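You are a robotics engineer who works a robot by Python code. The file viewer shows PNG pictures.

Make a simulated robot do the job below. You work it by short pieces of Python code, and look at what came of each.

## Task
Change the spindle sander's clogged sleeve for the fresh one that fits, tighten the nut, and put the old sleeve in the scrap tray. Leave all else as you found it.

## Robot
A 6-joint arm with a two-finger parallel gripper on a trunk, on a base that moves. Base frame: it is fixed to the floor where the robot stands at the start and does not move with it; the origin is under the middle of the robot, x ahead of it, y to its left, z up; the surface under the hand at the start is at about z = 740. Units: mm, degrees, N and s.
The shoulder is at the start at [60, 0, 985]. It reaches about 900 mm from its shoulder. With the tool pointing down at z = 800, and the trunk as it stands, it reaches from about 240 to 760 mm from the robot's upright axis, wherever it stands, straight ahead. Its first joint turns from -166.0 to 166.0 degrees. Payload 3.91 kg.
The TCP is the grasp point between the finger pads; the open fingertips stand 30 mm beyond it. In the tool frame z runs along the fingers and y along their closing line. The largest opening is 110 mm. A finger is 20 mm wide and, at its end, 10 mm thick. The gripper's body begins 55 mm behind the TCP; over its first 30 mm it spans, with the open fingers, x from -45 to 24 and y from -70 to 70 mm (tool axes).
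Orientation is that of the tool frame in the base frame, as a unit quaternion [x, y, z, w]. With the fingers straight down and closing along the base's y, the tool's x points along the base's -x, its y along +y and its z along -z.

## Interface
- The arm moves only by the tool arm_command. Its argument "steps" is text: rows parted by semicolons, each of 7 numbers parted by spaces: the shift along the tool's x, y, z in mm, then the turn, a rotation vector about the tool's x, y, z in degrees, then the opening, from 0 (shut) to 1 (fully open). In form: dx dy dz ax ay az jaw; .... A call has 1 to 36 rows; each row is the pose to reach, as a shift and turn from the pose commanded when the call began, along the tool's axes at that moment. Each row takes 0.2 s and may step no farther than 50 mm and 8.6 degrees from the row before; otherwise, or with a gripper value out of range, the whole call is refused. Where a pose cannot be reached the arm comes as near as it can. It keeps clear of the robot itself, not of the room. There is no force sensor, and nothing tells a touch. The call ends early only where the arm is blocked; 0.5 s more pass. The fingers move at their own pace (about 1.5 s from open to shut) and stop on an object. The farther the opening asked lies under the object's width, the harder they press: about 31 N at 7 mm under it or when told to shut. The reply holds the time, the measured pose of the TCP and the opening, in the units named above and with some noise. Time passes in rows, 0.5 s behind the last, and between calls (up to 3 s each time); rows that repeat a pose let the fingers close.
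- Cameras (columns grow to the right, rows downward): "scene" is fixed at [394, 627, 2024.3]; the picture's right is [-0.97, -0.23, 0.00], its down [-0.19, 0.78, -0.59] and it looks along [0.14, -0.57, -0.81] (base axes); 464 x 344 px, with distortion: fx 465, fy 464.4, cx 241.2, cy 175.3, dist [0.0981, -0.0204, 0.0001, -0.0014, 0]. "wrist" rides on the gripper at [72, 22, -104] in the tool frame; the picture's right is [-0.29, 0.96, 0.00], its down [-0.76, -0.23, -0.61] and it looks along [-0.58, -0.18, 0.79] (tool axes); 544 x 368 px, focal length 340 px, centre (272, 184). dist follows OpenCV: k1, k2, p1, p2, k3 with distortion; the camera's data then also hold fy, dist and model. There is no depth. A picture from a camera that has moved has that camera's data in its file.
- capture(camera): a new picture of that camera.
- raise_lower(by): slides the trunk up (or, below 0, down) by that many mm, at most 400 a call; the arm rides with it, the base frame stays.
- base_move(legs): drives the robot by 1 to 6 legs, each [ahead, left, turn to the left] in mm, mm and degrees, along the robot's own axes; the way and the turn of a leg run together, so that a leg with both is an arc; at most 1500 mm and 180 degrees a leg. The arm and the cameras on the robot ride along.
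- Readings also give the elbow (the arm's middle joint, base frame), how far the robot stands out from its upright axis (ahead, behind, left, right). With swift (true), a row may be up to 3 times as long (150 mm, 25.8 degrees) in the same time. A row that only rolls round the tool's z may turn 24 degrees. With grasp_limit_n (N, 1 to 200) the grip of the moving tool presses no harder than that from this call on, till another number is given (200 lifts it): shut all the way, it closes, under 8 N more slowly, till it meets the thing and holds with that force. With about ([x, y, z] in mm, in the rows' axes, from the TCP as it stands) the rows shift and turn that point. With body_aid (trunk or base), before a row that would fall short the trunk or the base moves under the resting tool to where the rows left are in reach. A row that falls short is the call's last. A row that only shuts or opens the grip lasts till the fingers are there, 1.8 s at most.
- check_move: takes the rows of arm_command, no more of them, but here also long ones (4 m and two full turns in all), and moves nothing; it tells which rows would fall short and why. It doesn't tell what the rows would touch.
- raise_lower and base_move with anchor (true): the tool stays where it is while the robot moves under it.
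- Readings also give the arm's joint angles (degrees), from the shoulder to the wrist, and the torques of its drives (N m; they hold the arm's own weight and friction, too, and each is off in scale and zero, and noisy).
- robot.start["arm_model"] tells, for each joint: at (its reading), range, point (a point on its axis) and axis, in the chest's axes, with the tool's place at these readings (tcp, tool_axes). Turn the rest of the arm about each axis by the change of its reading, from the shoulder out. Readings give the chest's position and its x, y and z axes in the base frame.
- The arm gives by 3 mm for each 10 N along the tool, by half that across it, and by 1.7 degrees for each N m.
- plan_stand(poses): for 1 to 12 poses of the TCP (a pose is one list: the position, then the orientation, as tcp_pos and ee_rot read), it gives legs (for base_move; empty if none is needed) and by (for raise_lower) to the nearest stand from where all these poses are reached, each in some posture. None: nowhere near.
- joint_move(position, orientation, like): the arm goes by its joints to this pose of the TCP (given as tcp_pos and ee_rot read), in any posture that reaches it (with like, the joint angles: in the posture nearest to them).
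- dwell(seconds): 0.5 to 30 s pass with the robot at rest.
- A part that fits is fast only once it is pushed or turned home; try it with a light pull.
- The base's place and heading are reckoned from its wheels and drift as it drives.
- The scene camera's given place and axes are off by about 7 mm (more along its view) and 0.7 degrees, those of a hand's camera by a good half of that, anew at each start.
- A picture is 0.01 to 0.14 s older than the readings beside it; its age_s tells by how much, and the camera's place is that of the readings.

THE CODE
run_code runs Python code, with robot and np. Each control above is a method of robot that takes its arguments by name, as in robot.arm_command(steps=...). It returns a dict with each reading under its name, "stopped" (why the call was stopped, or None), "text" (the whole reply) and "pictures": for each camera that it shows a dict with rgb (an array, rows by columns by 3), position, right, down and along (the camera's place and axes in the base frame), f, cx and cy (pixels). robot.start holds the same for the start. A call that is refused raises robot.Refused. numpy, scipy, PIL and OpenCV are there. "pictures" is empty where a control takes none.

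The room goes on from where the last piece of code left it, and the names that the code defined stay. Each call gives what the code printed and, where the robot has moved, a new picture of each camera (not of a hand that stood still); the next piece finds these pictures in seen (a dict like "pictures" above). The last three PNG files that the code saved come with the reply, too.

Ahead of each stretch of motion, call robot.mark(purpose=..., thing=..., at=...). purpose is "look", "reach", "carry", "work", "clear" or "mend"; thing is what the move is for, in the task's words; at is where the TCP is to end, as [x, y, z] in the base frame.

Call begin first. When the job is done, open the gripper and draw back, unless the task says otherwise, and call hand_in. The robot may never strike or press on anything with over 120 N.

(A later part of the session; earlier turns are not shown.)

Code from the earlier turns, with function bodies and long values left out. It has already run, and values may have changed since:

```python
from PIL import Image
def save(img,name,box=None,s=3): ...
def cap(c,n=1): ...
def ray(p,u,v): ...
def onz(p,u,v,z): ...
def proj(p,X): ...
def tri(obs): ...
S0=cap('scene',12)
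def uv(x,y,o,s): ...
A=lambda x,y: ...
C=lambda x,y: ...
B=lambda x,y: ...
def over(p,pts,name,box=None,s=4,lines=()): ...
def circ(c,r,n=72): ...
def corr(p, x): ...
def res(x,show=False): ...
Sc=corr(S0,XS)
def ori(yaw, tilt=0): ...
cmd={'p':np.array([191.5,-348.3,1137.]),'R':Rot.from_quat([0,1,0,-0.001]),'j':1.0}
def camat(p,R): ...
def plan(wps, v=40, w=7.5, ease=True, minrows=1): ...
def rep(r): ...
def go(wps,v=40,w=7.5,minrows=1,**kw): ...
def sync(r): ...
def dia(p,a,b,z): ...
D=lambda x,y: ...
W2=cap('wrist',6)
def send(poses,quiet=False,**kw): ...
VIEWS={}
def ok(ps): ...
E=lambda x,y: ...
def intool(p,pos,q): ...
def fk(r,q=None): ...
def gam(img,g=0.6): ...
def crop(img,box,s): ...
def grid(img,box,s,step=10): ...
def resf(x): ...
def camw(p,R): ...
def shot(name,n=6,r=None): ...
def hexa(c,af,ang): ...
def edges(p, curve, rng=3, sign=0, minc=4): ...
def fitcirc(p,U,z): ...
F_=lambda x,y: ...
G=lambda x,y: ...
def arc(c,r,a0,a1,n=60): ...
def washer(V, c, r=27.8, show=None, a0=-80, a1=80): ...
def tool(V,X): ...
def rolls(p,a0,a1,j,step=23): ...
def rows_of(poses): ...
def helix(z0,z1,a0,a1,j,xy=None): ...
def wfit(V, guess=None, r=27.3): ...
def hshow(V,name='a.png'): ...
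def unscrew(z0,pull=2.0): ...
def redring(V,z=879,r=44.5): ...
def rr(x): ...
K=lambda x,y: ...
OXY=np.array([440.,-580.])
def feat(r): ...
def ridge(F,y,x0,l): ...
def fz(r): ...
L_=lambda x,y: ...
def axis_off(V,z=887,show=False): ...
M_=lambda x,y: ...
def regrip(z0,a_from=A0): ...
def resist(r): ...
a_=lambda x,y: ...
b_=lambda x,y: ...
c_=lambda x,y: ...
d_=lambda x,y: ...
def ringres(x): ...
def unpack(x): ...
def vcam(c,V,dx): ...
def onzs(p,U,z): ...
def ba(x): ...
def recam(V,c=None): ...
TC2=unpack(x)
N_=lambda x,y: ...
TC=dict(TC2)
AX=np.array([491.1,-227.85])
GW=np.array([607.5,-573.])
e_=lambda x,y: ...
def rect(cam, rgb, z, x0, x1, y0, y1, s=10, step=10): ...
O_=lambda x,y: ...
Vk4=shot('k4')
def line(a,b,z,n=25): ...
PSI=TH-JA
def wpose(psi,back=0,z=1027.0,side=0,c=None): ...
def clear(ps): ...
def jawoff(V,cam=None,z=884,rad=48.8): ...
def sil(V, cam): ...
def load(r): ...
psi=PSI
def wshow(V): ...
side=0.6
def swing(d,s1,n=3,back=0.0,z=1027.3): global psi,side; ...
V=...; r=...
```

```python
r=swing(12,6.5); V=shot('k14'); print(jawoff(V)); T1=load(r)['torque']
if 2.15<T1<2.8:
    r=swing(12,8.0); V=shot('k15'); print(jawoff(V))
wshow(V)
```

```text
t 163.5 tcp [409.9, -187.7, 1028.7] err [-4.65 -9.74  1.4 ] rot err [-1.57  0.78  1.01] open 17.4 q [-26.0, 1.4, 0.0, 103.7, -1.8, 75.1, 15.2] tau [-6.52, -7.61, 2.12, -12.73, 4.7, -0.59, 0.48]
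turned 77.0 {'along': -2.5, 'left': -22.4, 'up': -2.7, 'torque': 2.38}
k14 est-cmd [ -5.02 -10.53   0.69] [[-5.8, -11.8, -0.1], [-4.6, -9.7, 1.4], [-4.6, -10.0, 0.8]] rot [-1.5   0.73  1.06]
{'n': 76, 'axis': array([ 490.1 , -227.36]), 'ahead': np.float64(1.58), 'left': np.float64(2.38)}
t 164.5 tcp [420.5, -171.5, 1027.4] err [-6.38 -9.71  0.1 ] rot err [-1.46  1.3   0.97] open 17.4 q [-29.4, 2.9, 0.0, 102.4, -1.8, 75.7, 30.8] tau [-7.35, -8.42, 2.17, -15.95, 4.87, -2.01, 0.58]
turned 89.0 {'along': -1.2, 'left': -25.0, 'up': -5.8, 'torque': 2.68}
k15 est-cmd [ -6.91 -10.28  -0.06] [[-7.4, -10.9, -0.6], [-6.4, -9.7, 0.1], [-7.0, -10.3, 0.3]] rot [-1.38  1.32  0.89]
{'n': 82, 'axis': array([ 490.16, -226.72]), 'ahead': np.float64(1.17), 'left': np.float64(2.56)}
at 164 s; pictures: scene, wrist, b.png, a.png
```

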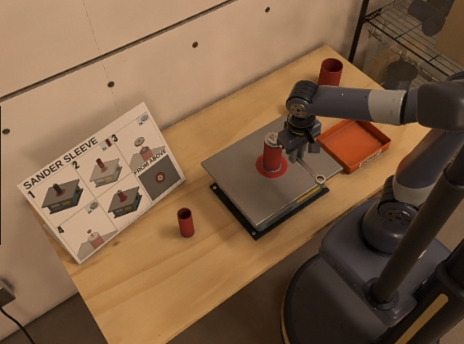

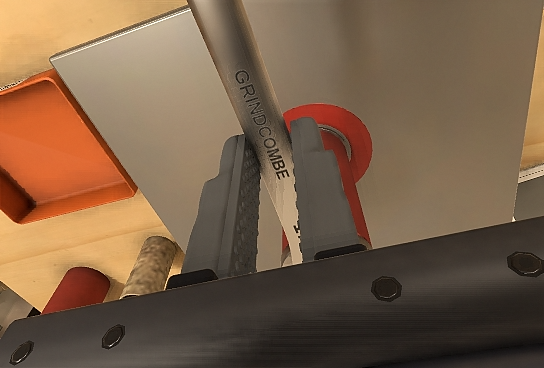

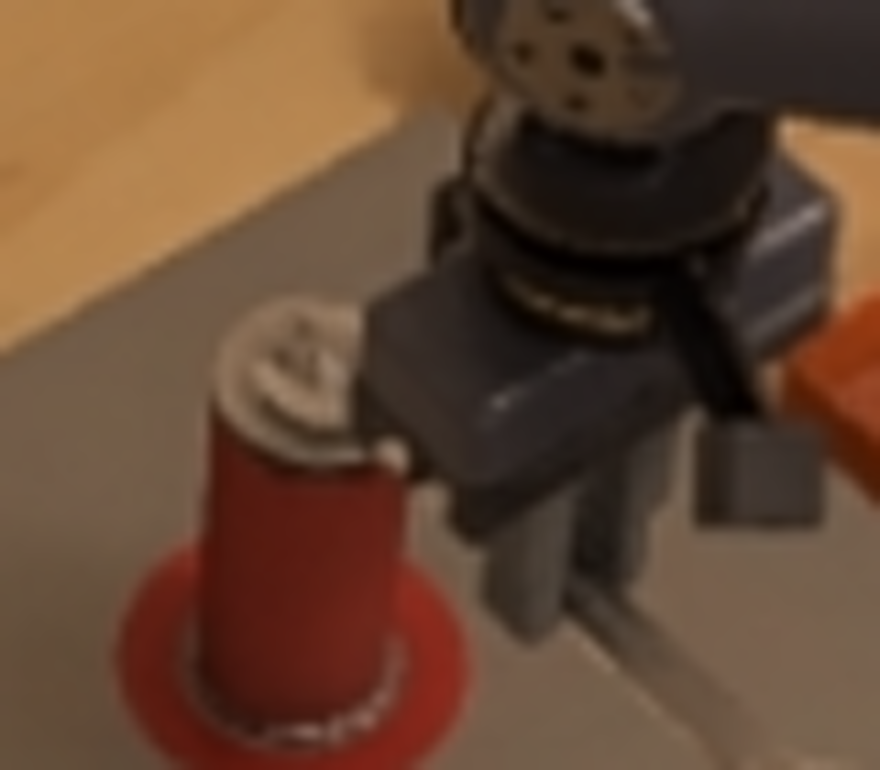

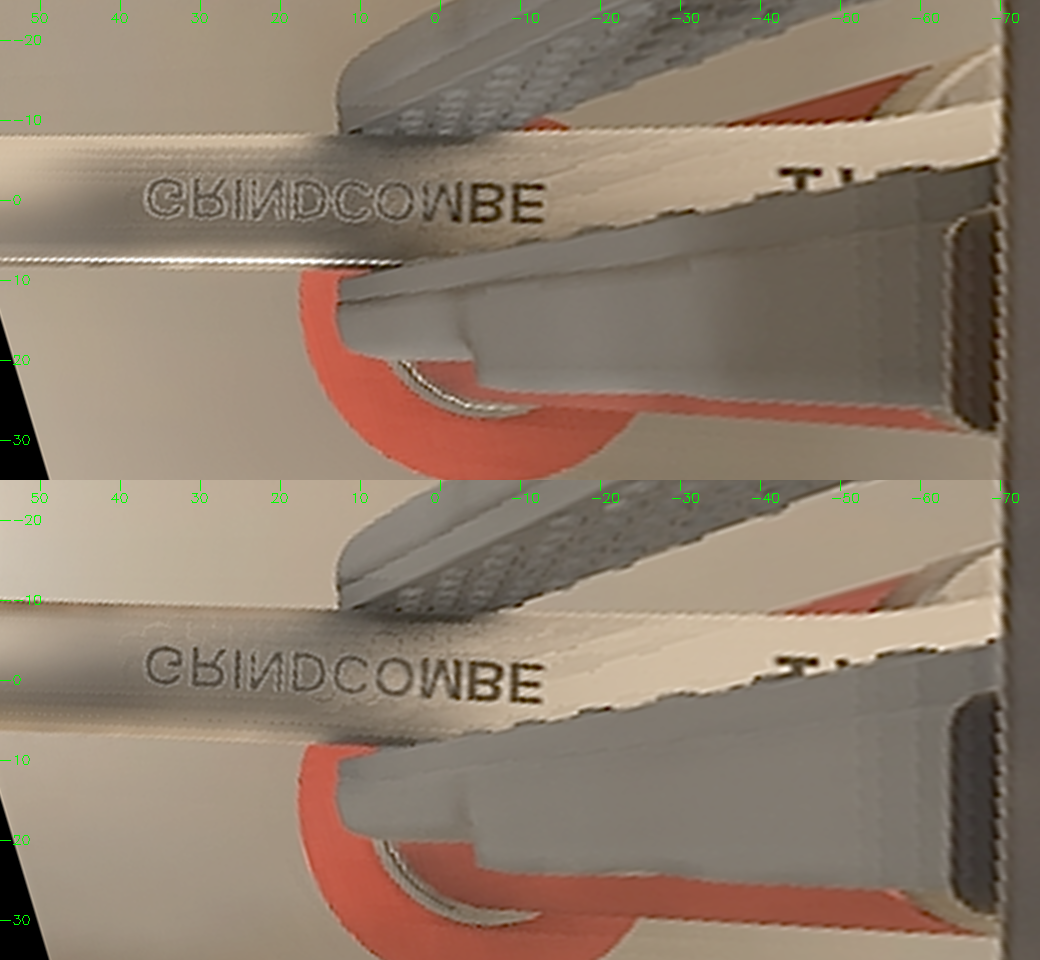

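```python
r=swing(17,10.0,n=4); V=shot('k16'); print(jawoff(V)); wshow(V)
print(r['robot x, y, heading'],r['chest position'])
```

```text
t 165.6 tcp [438.0, -153.9, 1028.5] err [-11.84  -9.48   1.2 ] rot err [-1.58  2.08  1.04] open 17.7 q [-33.6, 6.0, 0.0, 99.4, -2.0, 76.4, 51.8] tau [-7.51, -9.64, 2.06, -20.35, 4.95, -3.98, 0.64]
turned 106.0 {'along': 1.7, 'left': -30.3, 'up': -8.5, 'torque': 3.14}
k16 est-cmd [-10.84  -9.06   0.25] [[-10.9, -10.2, 0.1], [-11.8, -9.5, 1.2], [-9.8, -7.5, -0.5]] rot [-1.58  2.    1.07]
{'n': 84, 'axis': array([ 490.78, -226.38]), 'ahead': np.float64(1.59), 'left': np.float64(2.87)}
[81.5, -65.2, -40.2] [79.6, -68.7, 984.0]
at 166 s; pictures: scene, wrist, b.png, a.png
```

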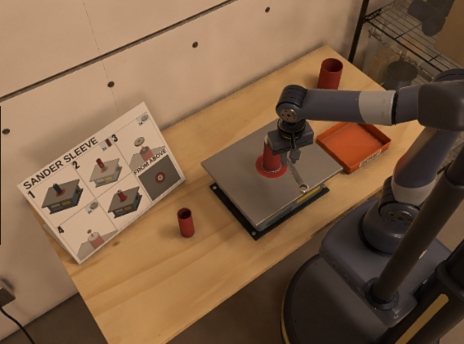

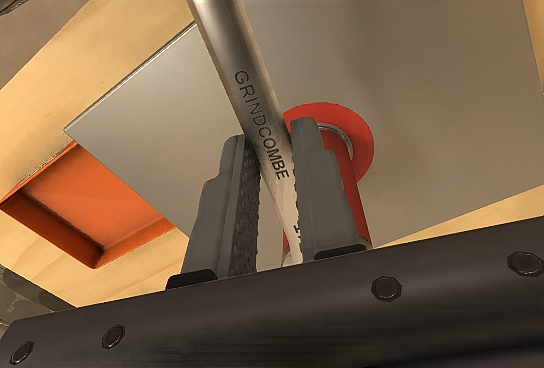

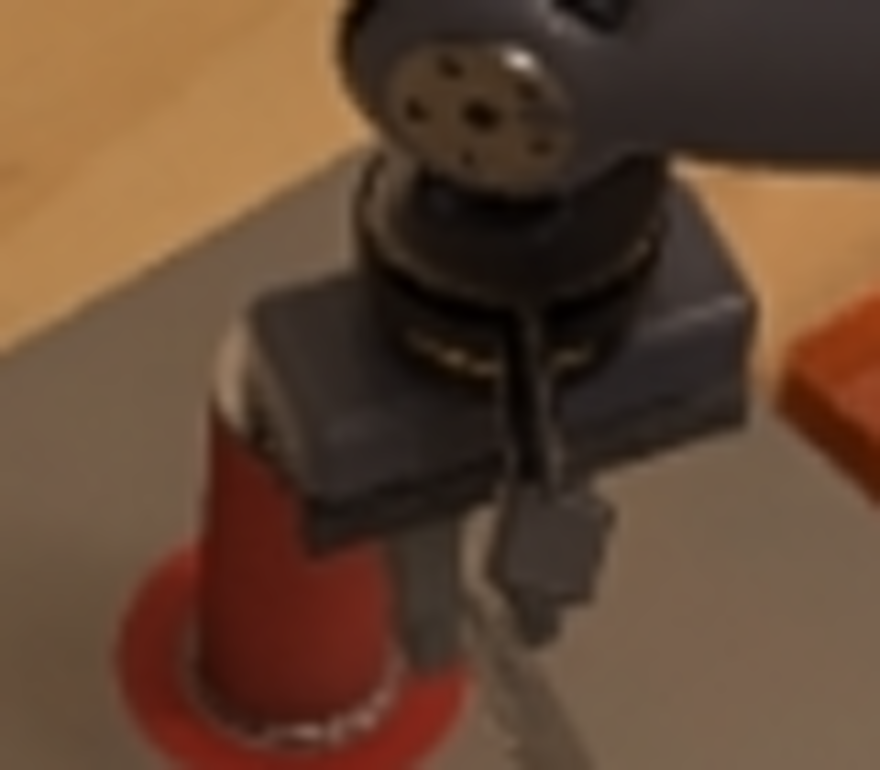

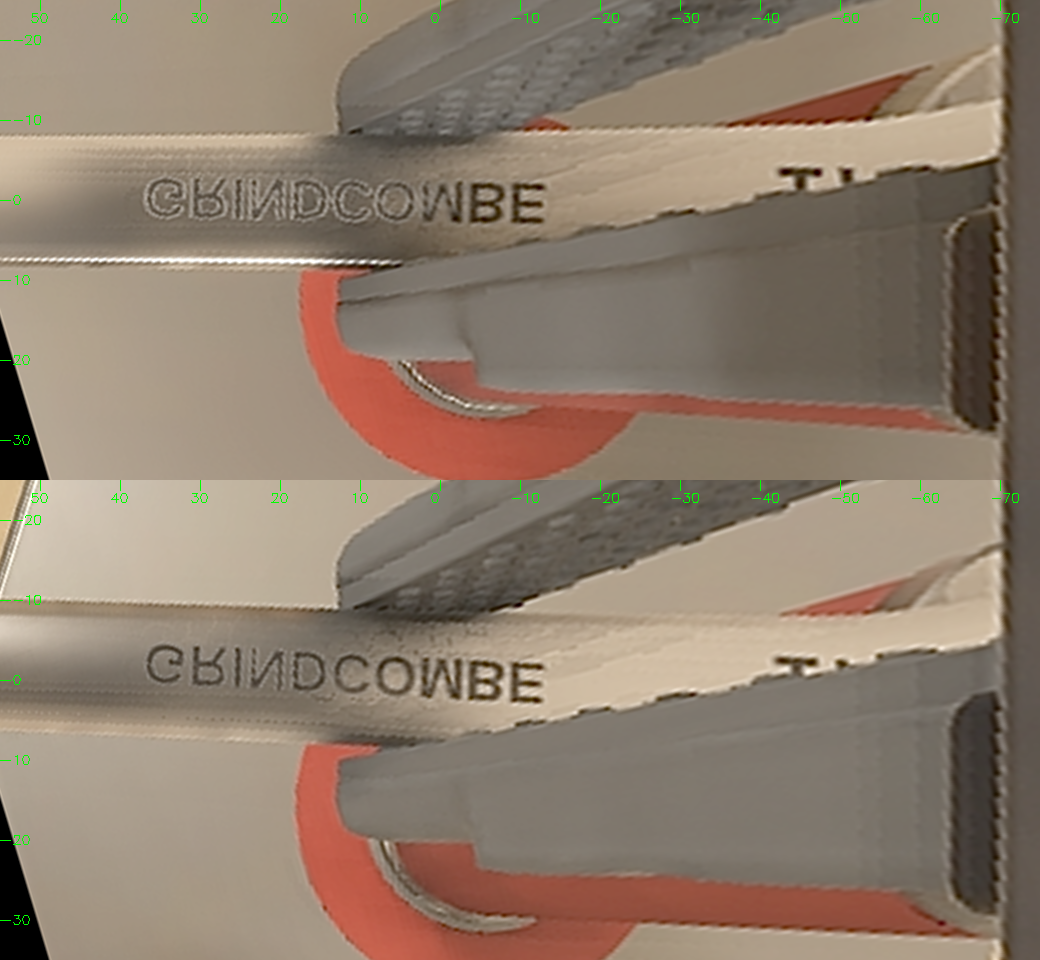

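```python
robot.mark(purpose='clear',thing='nut',at=wpose(psi+5,26,1035)[0].round(1).tolist())
r=swing(-4.8,0.6,n=3,back=0.5); V=shot('k17'); print(jawoff(V))
L0=load(r)
if abs(L0['torque'])<0.3 and abs(L0['left'])<5:
    r=send([wpose(psi,b,z,.6) for b,z in ((3,1027.5),(8,1027.7),(15,1028),(22,1029),(28,1034))]); V=shot('k18'); print(load(r),jawoff(V))
wshow(V)
```

```text
t 166.6 tcp [436.4, -155.4, 1028.3] err [-0.51 -0.21  1.  ] rot err [ 0.26 -0.   -0.38] open 17.2 q [-31.1, 4.2, 0.0, 101.0, 0.3, 74.8, 45.4] tau [1.28, -8.2, 2.07, -11.27, -0.32, -0.23, -0.07]
turned 101.2 {'along': -1.6, 'left': -0.2, 'up': -0.1, 'torque': -0.08}
k17 est-cmd [-0.77 -0.51  1.02] [[-1.7, -1.0, 0.8], [-0.5, -0.2, 1.0], [-0.1, -0.3, 1.2]] rot [ 0.3   0.03 -0.41]
{'n': 80, 'axis': array([ 490.43, -227.2 ]), 'ahead': np.float64(1.36), 'left': np.float64(-0.35)}
t 168.0 tcp [414.8, -138.4, 1034.6] err [-0.58 -0.33  0.6 ] rot err [0.21 0.15 0.03] open 17.2 q [-33.7, 0.1, 0.0, 103.7, 0.2, 76.3, 47.7] tau [2.06, -7.34, 2.06, -10.88, -0.04, 0.15, 0.03]
k18 est-cmd [-0.54 -1.68  0.67] [[-0.6, -3.0, 0.3], [-0.6, -0.3, 0.6], [-0.4, -1.7, 1.1]] rot [ 0.2   0.12 -0.01]
{'along': np.float64(0.6), 'left': np.float64(-0.3), 'up': np.float64(-0.5), 'torque': np.float64(-0.01)} {'n': 69, 'axis': array([ 490.08, -226.84]), 'ahead': np.float64(27.3), 'left': np.float64(-0.08)}
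at 168 s; pictures: scene, wrist, b.png, a.png
```

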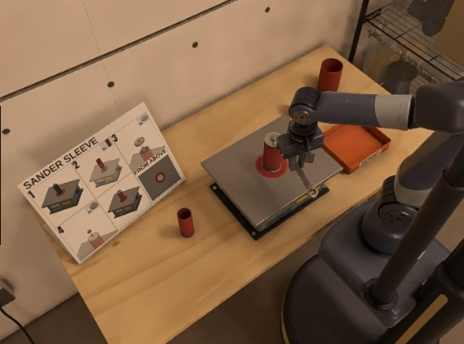

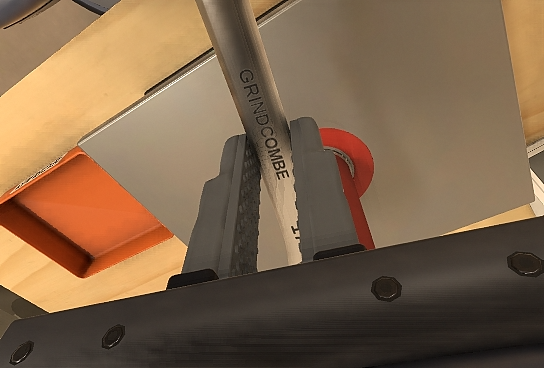

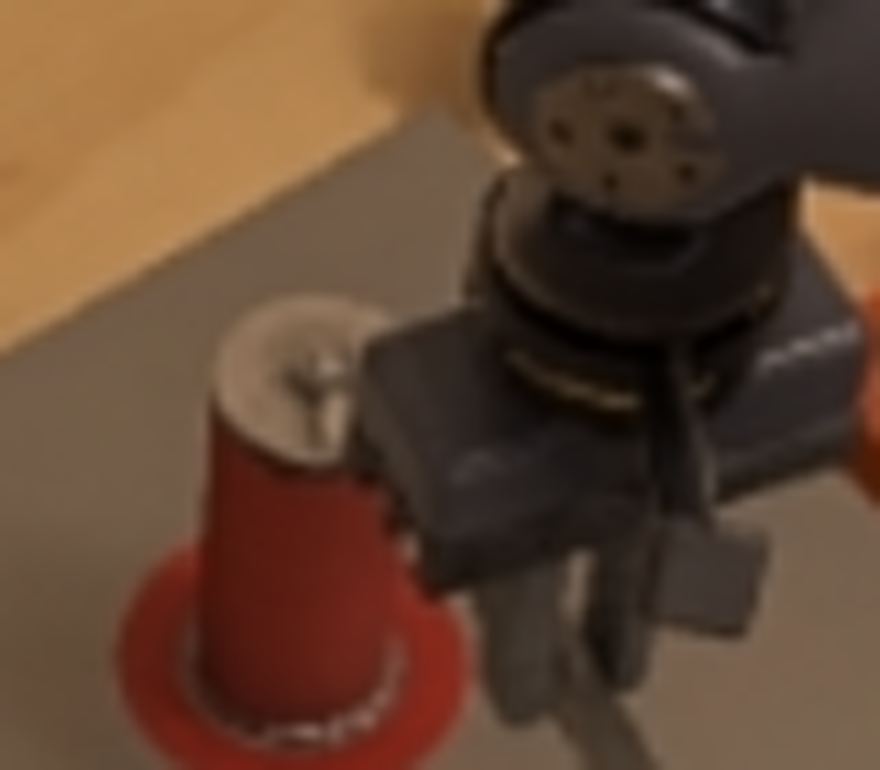

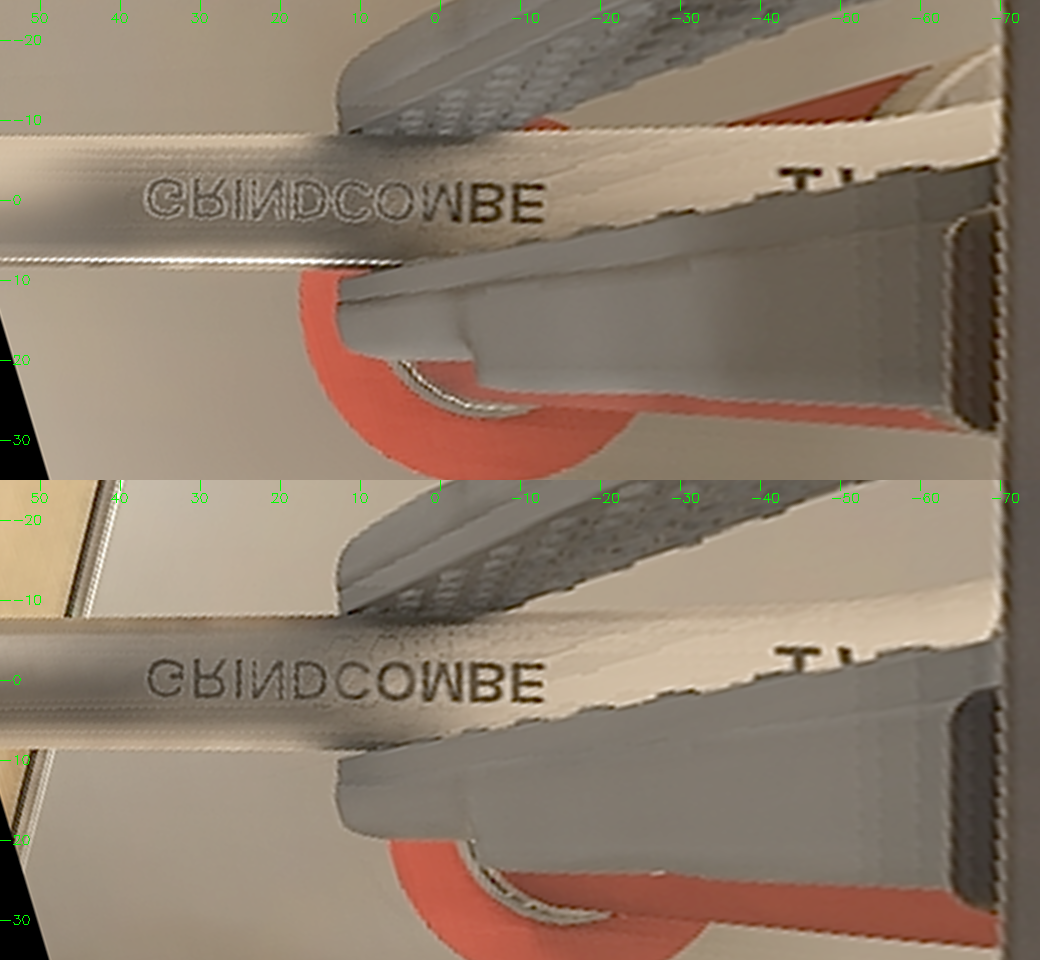

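```python
robot.mark(purpose='carry',thing='wrench',at=[*GW,770])
R_=ori(-107)
ps=plan([([420,-146,1068],ori(psi-2),0),([480,-260,1078],ori(-72),0),([555,-420,1045],ori(-92),0),([600,-550,900],ori(-105),0),([*GW,830],R_,0),([*GW,781],R_,0)],v=40)
ps+=[(np.r_[GW,z],R_,0) for z in (774,770.5,769.3)]
def clear2(ps):
    m=1e9; prev=(cmd['p'],cmd['R'])
    for p_,R,j in ps[3:]:
        for x_ in np.arange(-100,105,10):
            X=p_+R.apply([x_,0,24]); m=min(m,np.linalg.norm(np.maximum([np.linalg.norm(X[:2]-AX)-46,X[2]-1020],0)))
    return m
print(len(ps),clear(ps),clear2(ps))
if clear(ps).min()>15 and clear2(ps)>15 and ok(ps):
    r=send(ps); V=shot('k19'); print(fz(r))
    Image.fromarray(np.hstack([crop(gam(Vk4['rgb']),(200,0,360,280),3),crop(gam(V['rgb']),(200,0,360,280),3)])).save('a.png')
```

```text
21 [ 75.   76.8 102.6] 20.368761175226375
t 172.6 tcp [608.3, -573.9, 770.4] err [ 0.8 -0.9  1.1] rot err [ 0.44  0.18 -0.25] open 17.2 q [3.9, 78.9, 0.0, 24.6, 0.2, 76.6, 62.9] tau [2.06, -30.99, 2.07, -9.62, -0.34, -0.11, 0.06]
k19 est-cmd [ 0.97 -1.63  1.57] [[1.4, -2.8, 1.6], [0.8, -0.9, 1.1], [0.7, -1.2, 2.0]] rot [ 0.38  0.1  -0.22]
[-1.3  1.6]
at 173 s; pictures: scene, wrist, a.png
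```

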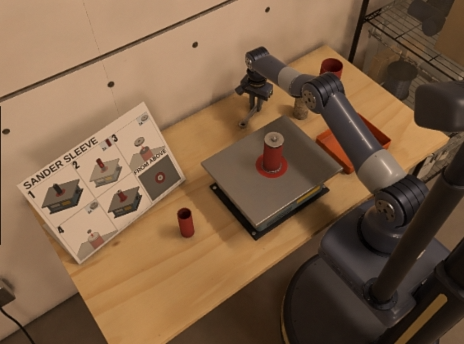

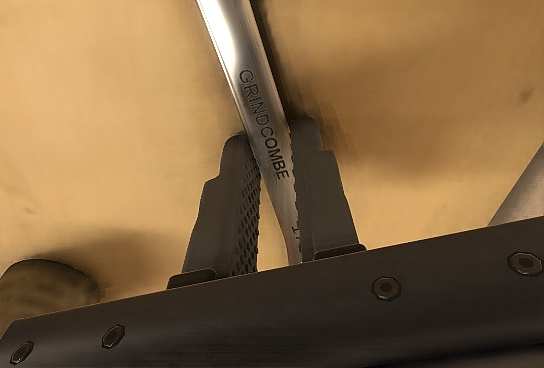

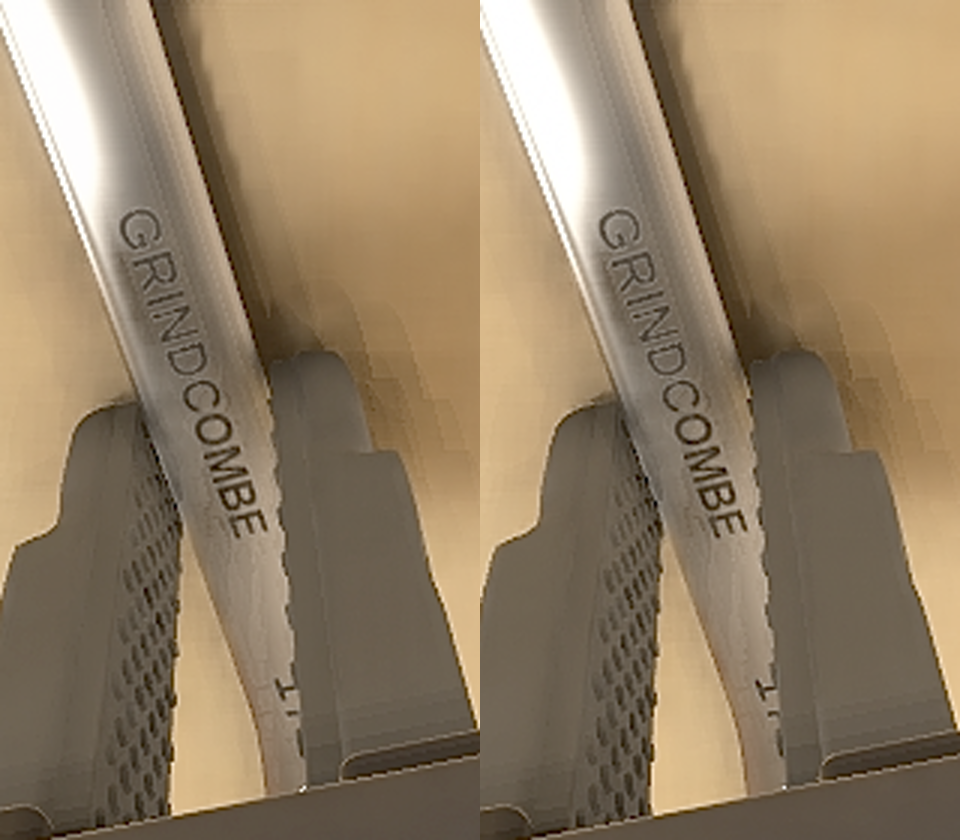

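```python
robot.mark(purpose='clear',thing='wrench',at=[*GW,830])
r=send([(np.r_[GW,769.8],R_,0.3)],quiet=True)
robot.mark(purpose='reach',thing='old sleeve',at=[*OXY,845])
R3=ori(-100)
ps=plan([([*GW,820],R_,0.36),([570,-574,895],ori(-105),0.55),([480,-579,925],ori(-102),0.7),([*OXY,900],R3,0.7)],v=38)
if ok(ps):
    r=send(ps); V=shot('o1')
    over(V,[],'a.png',(195,30,365,205),6,lines=[circ([*(OXY+[.2,-1.5]),857.5],27)])
    Vw=recam(W2,TC2) if 'P' in W2 else W2
    print([onz(W2,*u,783).round(0) for u in [(172,90),(268,165),(401,82)]])
    print([onz(Sc,*B(*q),780).round(0) for q in [(397,474),(112,660),(345,860),(638,666)]])
```

```text
t 176.5 tcp [439.6, -579.1, 901.1] err [-0.4  0.9  1.1] rot err [ 0.    0.   -0.07] open 76.7 q [16.2, 49.6, 0.0, 59.1, 0.0, 71.1, 43.4] tau [1.63, -26.67, 2.07, -9.4, -0.12, 0.06, 0.07]
o1 est-cmd [-0.42 -0.    1.84] [[-0.5, -1.0, 2.1], [-0.4, 0.9, 1.1], [-0.4, 0.1, 2.3]] rot [-0.02 -0.02 -0.04]
[array([ 118., -498.,  783.]), array([ 246., -607.,  783.]), array([ 375., -453.,  783.])]
[array([ 246., -603.,  780.]), array([ 372., -446.,  780.]), array([ 249., -347.,  780.]), array([ 121., -499.,  780.])]
at 177 s; pictures: scene, wrist, a.png
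```

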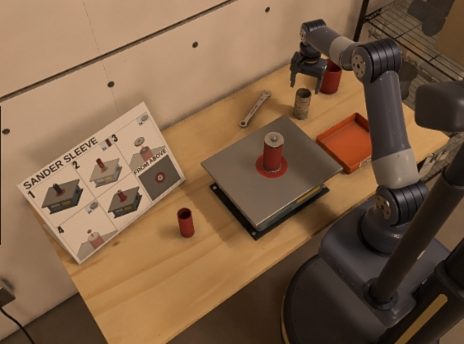

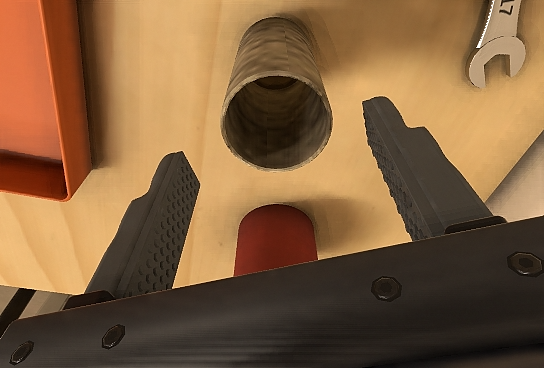

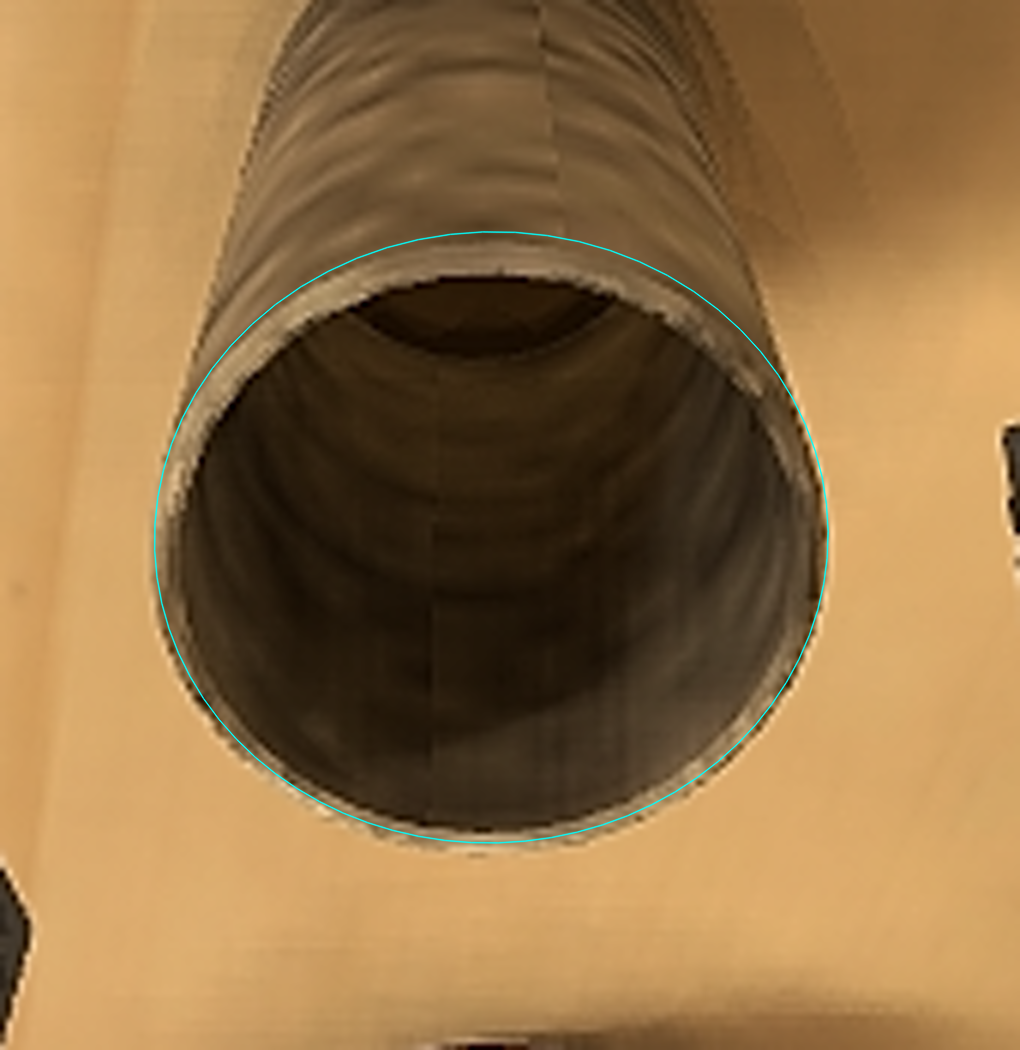

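```python
OG=OXY+[.2,-1.0]; p=np.r_[OG,845.]
r=send(plan([(np.r_[OG,880],R3,.64),(p,R3,0.6)],v=22)+[(p,R3,0.6),(p,R3,0)])
TR=np.array([247.,-474.]); R4=ori(-110)
robot.mark(purpose='carry',thing='old sleeve',at=[*TR,847])
ps=plan([([*OG,885],R3,0),([400,-558,918],ori(-102),0),([290,-497,918],ori(-108),0),([*TR,890],R4,0),([*TR,858],R4,0)],v=34)+[(np.r_[TR,z],R4,0) for z in (852,848.5,846.3)]
if 52<r['opening']<56 and ok(ps):
    r=send(ps); V=shot('o2'); print(fz(r))
```

```text
t 178.5 tcp [441.0, -580.8, 846.3] err [0.8 0.2 1.3] rot err [0.19 0.31 0.02] open 53.8 q [16.2, 54.2, 0.0, 61.0, -0.1, 65.1, 43.4] tau [1.3, -26.99, 2.17, -9.66, -0.13, 0.15, 0.09]
t 181.5 tcp [248.8, -475.9, 849.2] err [ 1.8 -1.9  2.9] rot err [ 0.07 -0.09  0.21] open 53.8 q [31.5, 31.9, 0.0, 102.0, 0.1, 46.2, 37.8] tau [3.11, -12.55, 2.17, -5.65, -0.4, -0.09, 0.01]
o2 est-cmd [ 1.16 -1.16  3.79] [[0.8, -1.8, 5.3], [1.8, -1.9, 2.9], [0.9, 0.3, 3.2]] rot [ 0.13 -0.07  0.18]
[12.3  6.2]
at 182 s; pictures: scene, wrist
```

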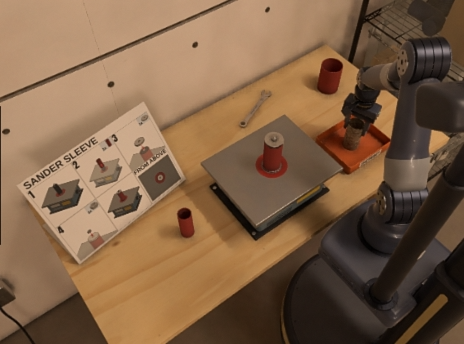

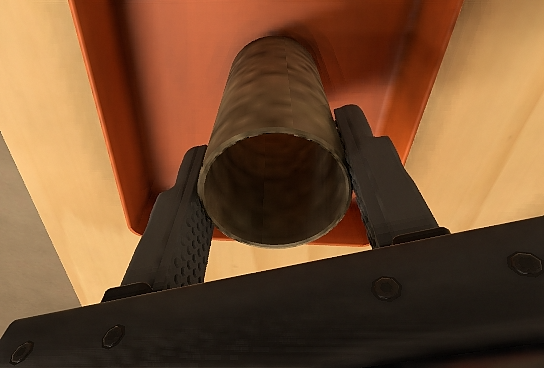

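```python
robot.mark(purpose='clear',thing='old sleeve',at=[*TR,1030])
ps=[(np.r_[TR,848.3],R4,0),(np.r_[TR,848.3],R4,0.72)]
r=send(ps,quiet=True)
ps=plan([([*TR,915],R4,0.85),([*TR,1030],R4,1.0)],v=38)
if ok(ps): r=send(ps)
SF=cap('scene',10)
Image.fromarray(np.vstack([crop(S0['rgb'],(160,45,400,245),4),crop(SF['rgb'],(160,45,400,245),4)])).save('a.png')
Image.fromarray(np.hstack([crop(S0['rgb'],(250,120,298,182),12),crop(SF['rgb'],(250,120,298,182),12)])).save('b.png')
```

```text
t 184.6 tcp [247.3, -476.1, 1030.7] err [ 0.3 -2.1  0.7] rot err [-0.19 -0.13  0.21] open 109.9 q [31.5, 15.4, 0.0, 88.5, 0.1, 76.0, 37.9] tau [1.19, -13.37, 2.18, -10.48, -0.13, 0.06, 0.12]
at 185 s; pictures: scene, wrist, a.png, b.png
```

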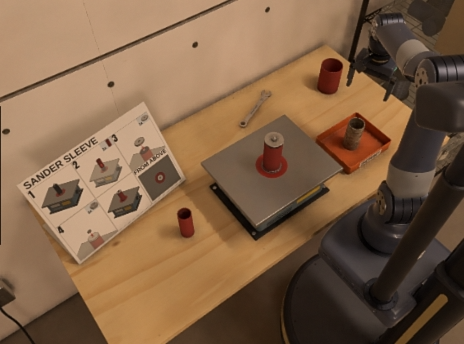

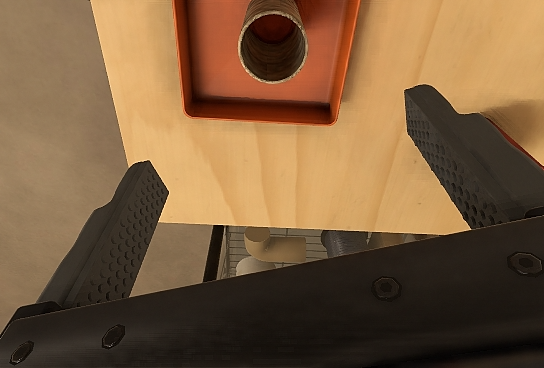

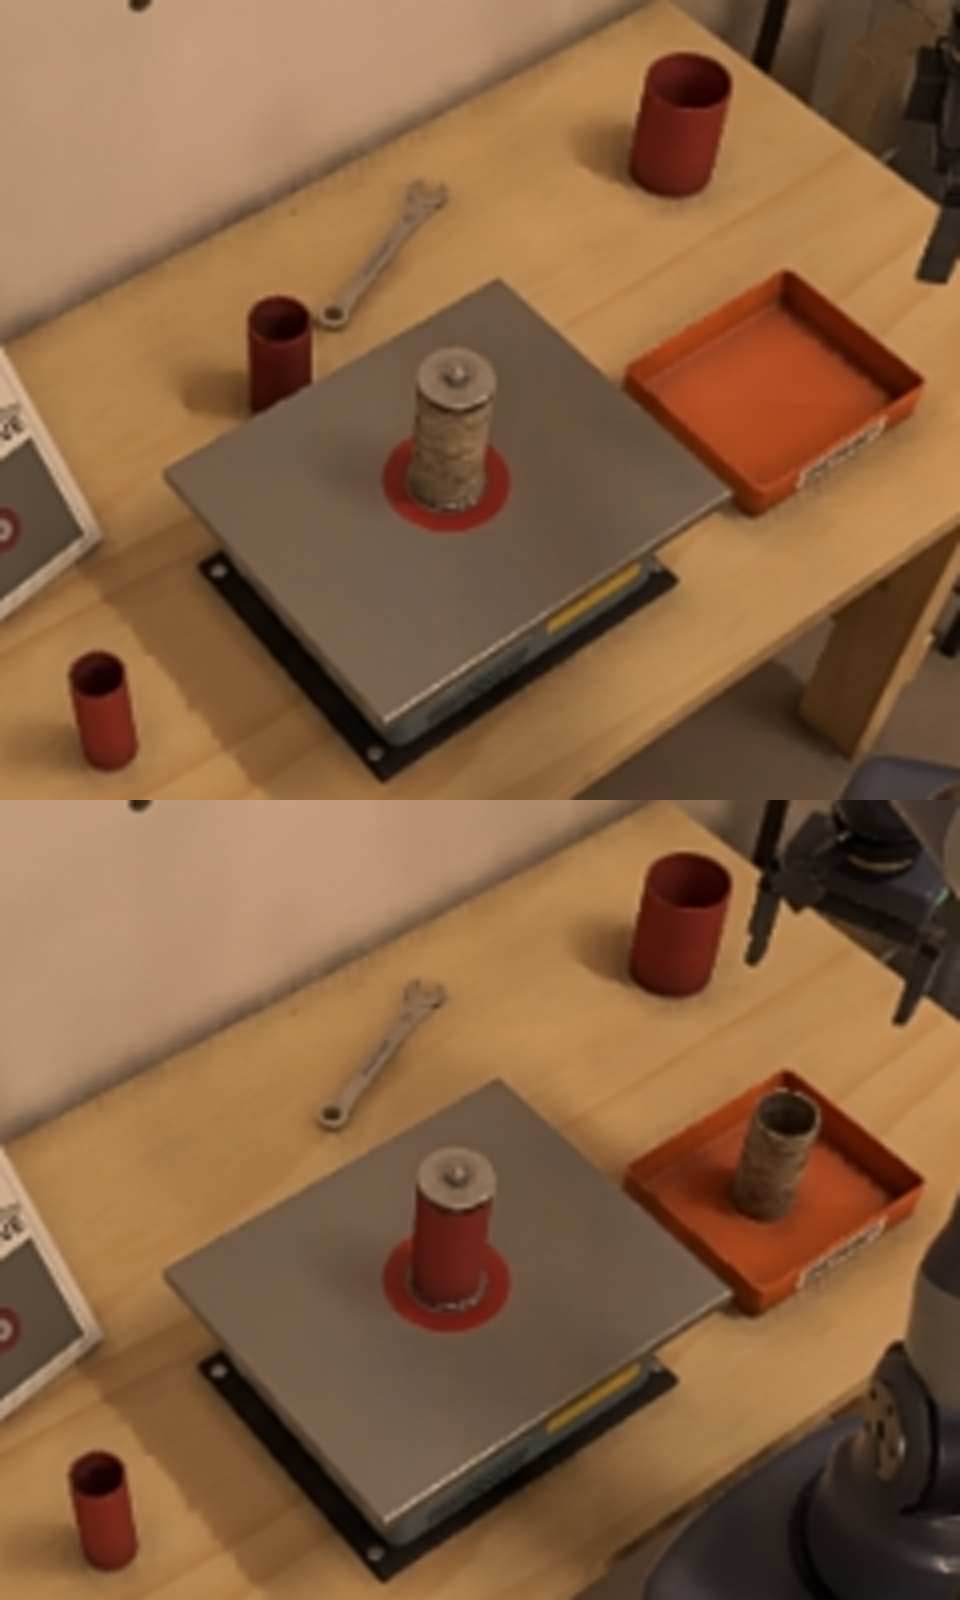

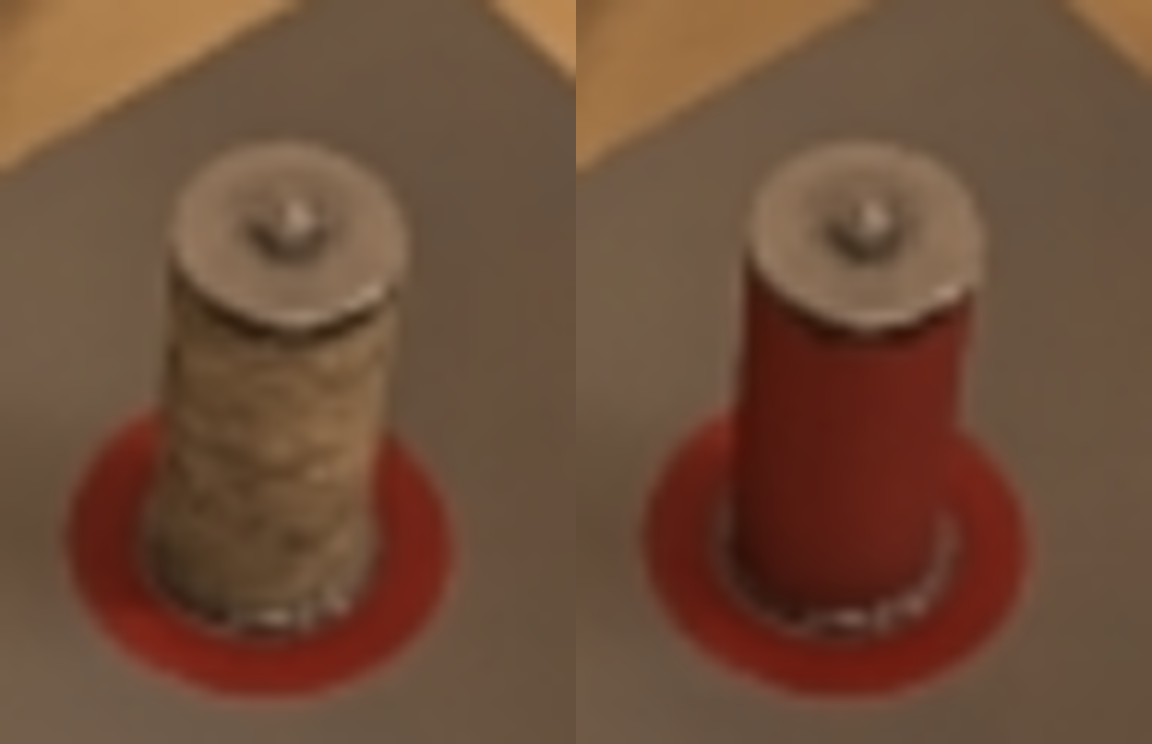

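Request:
hand_in()

```text
Handed in.
```

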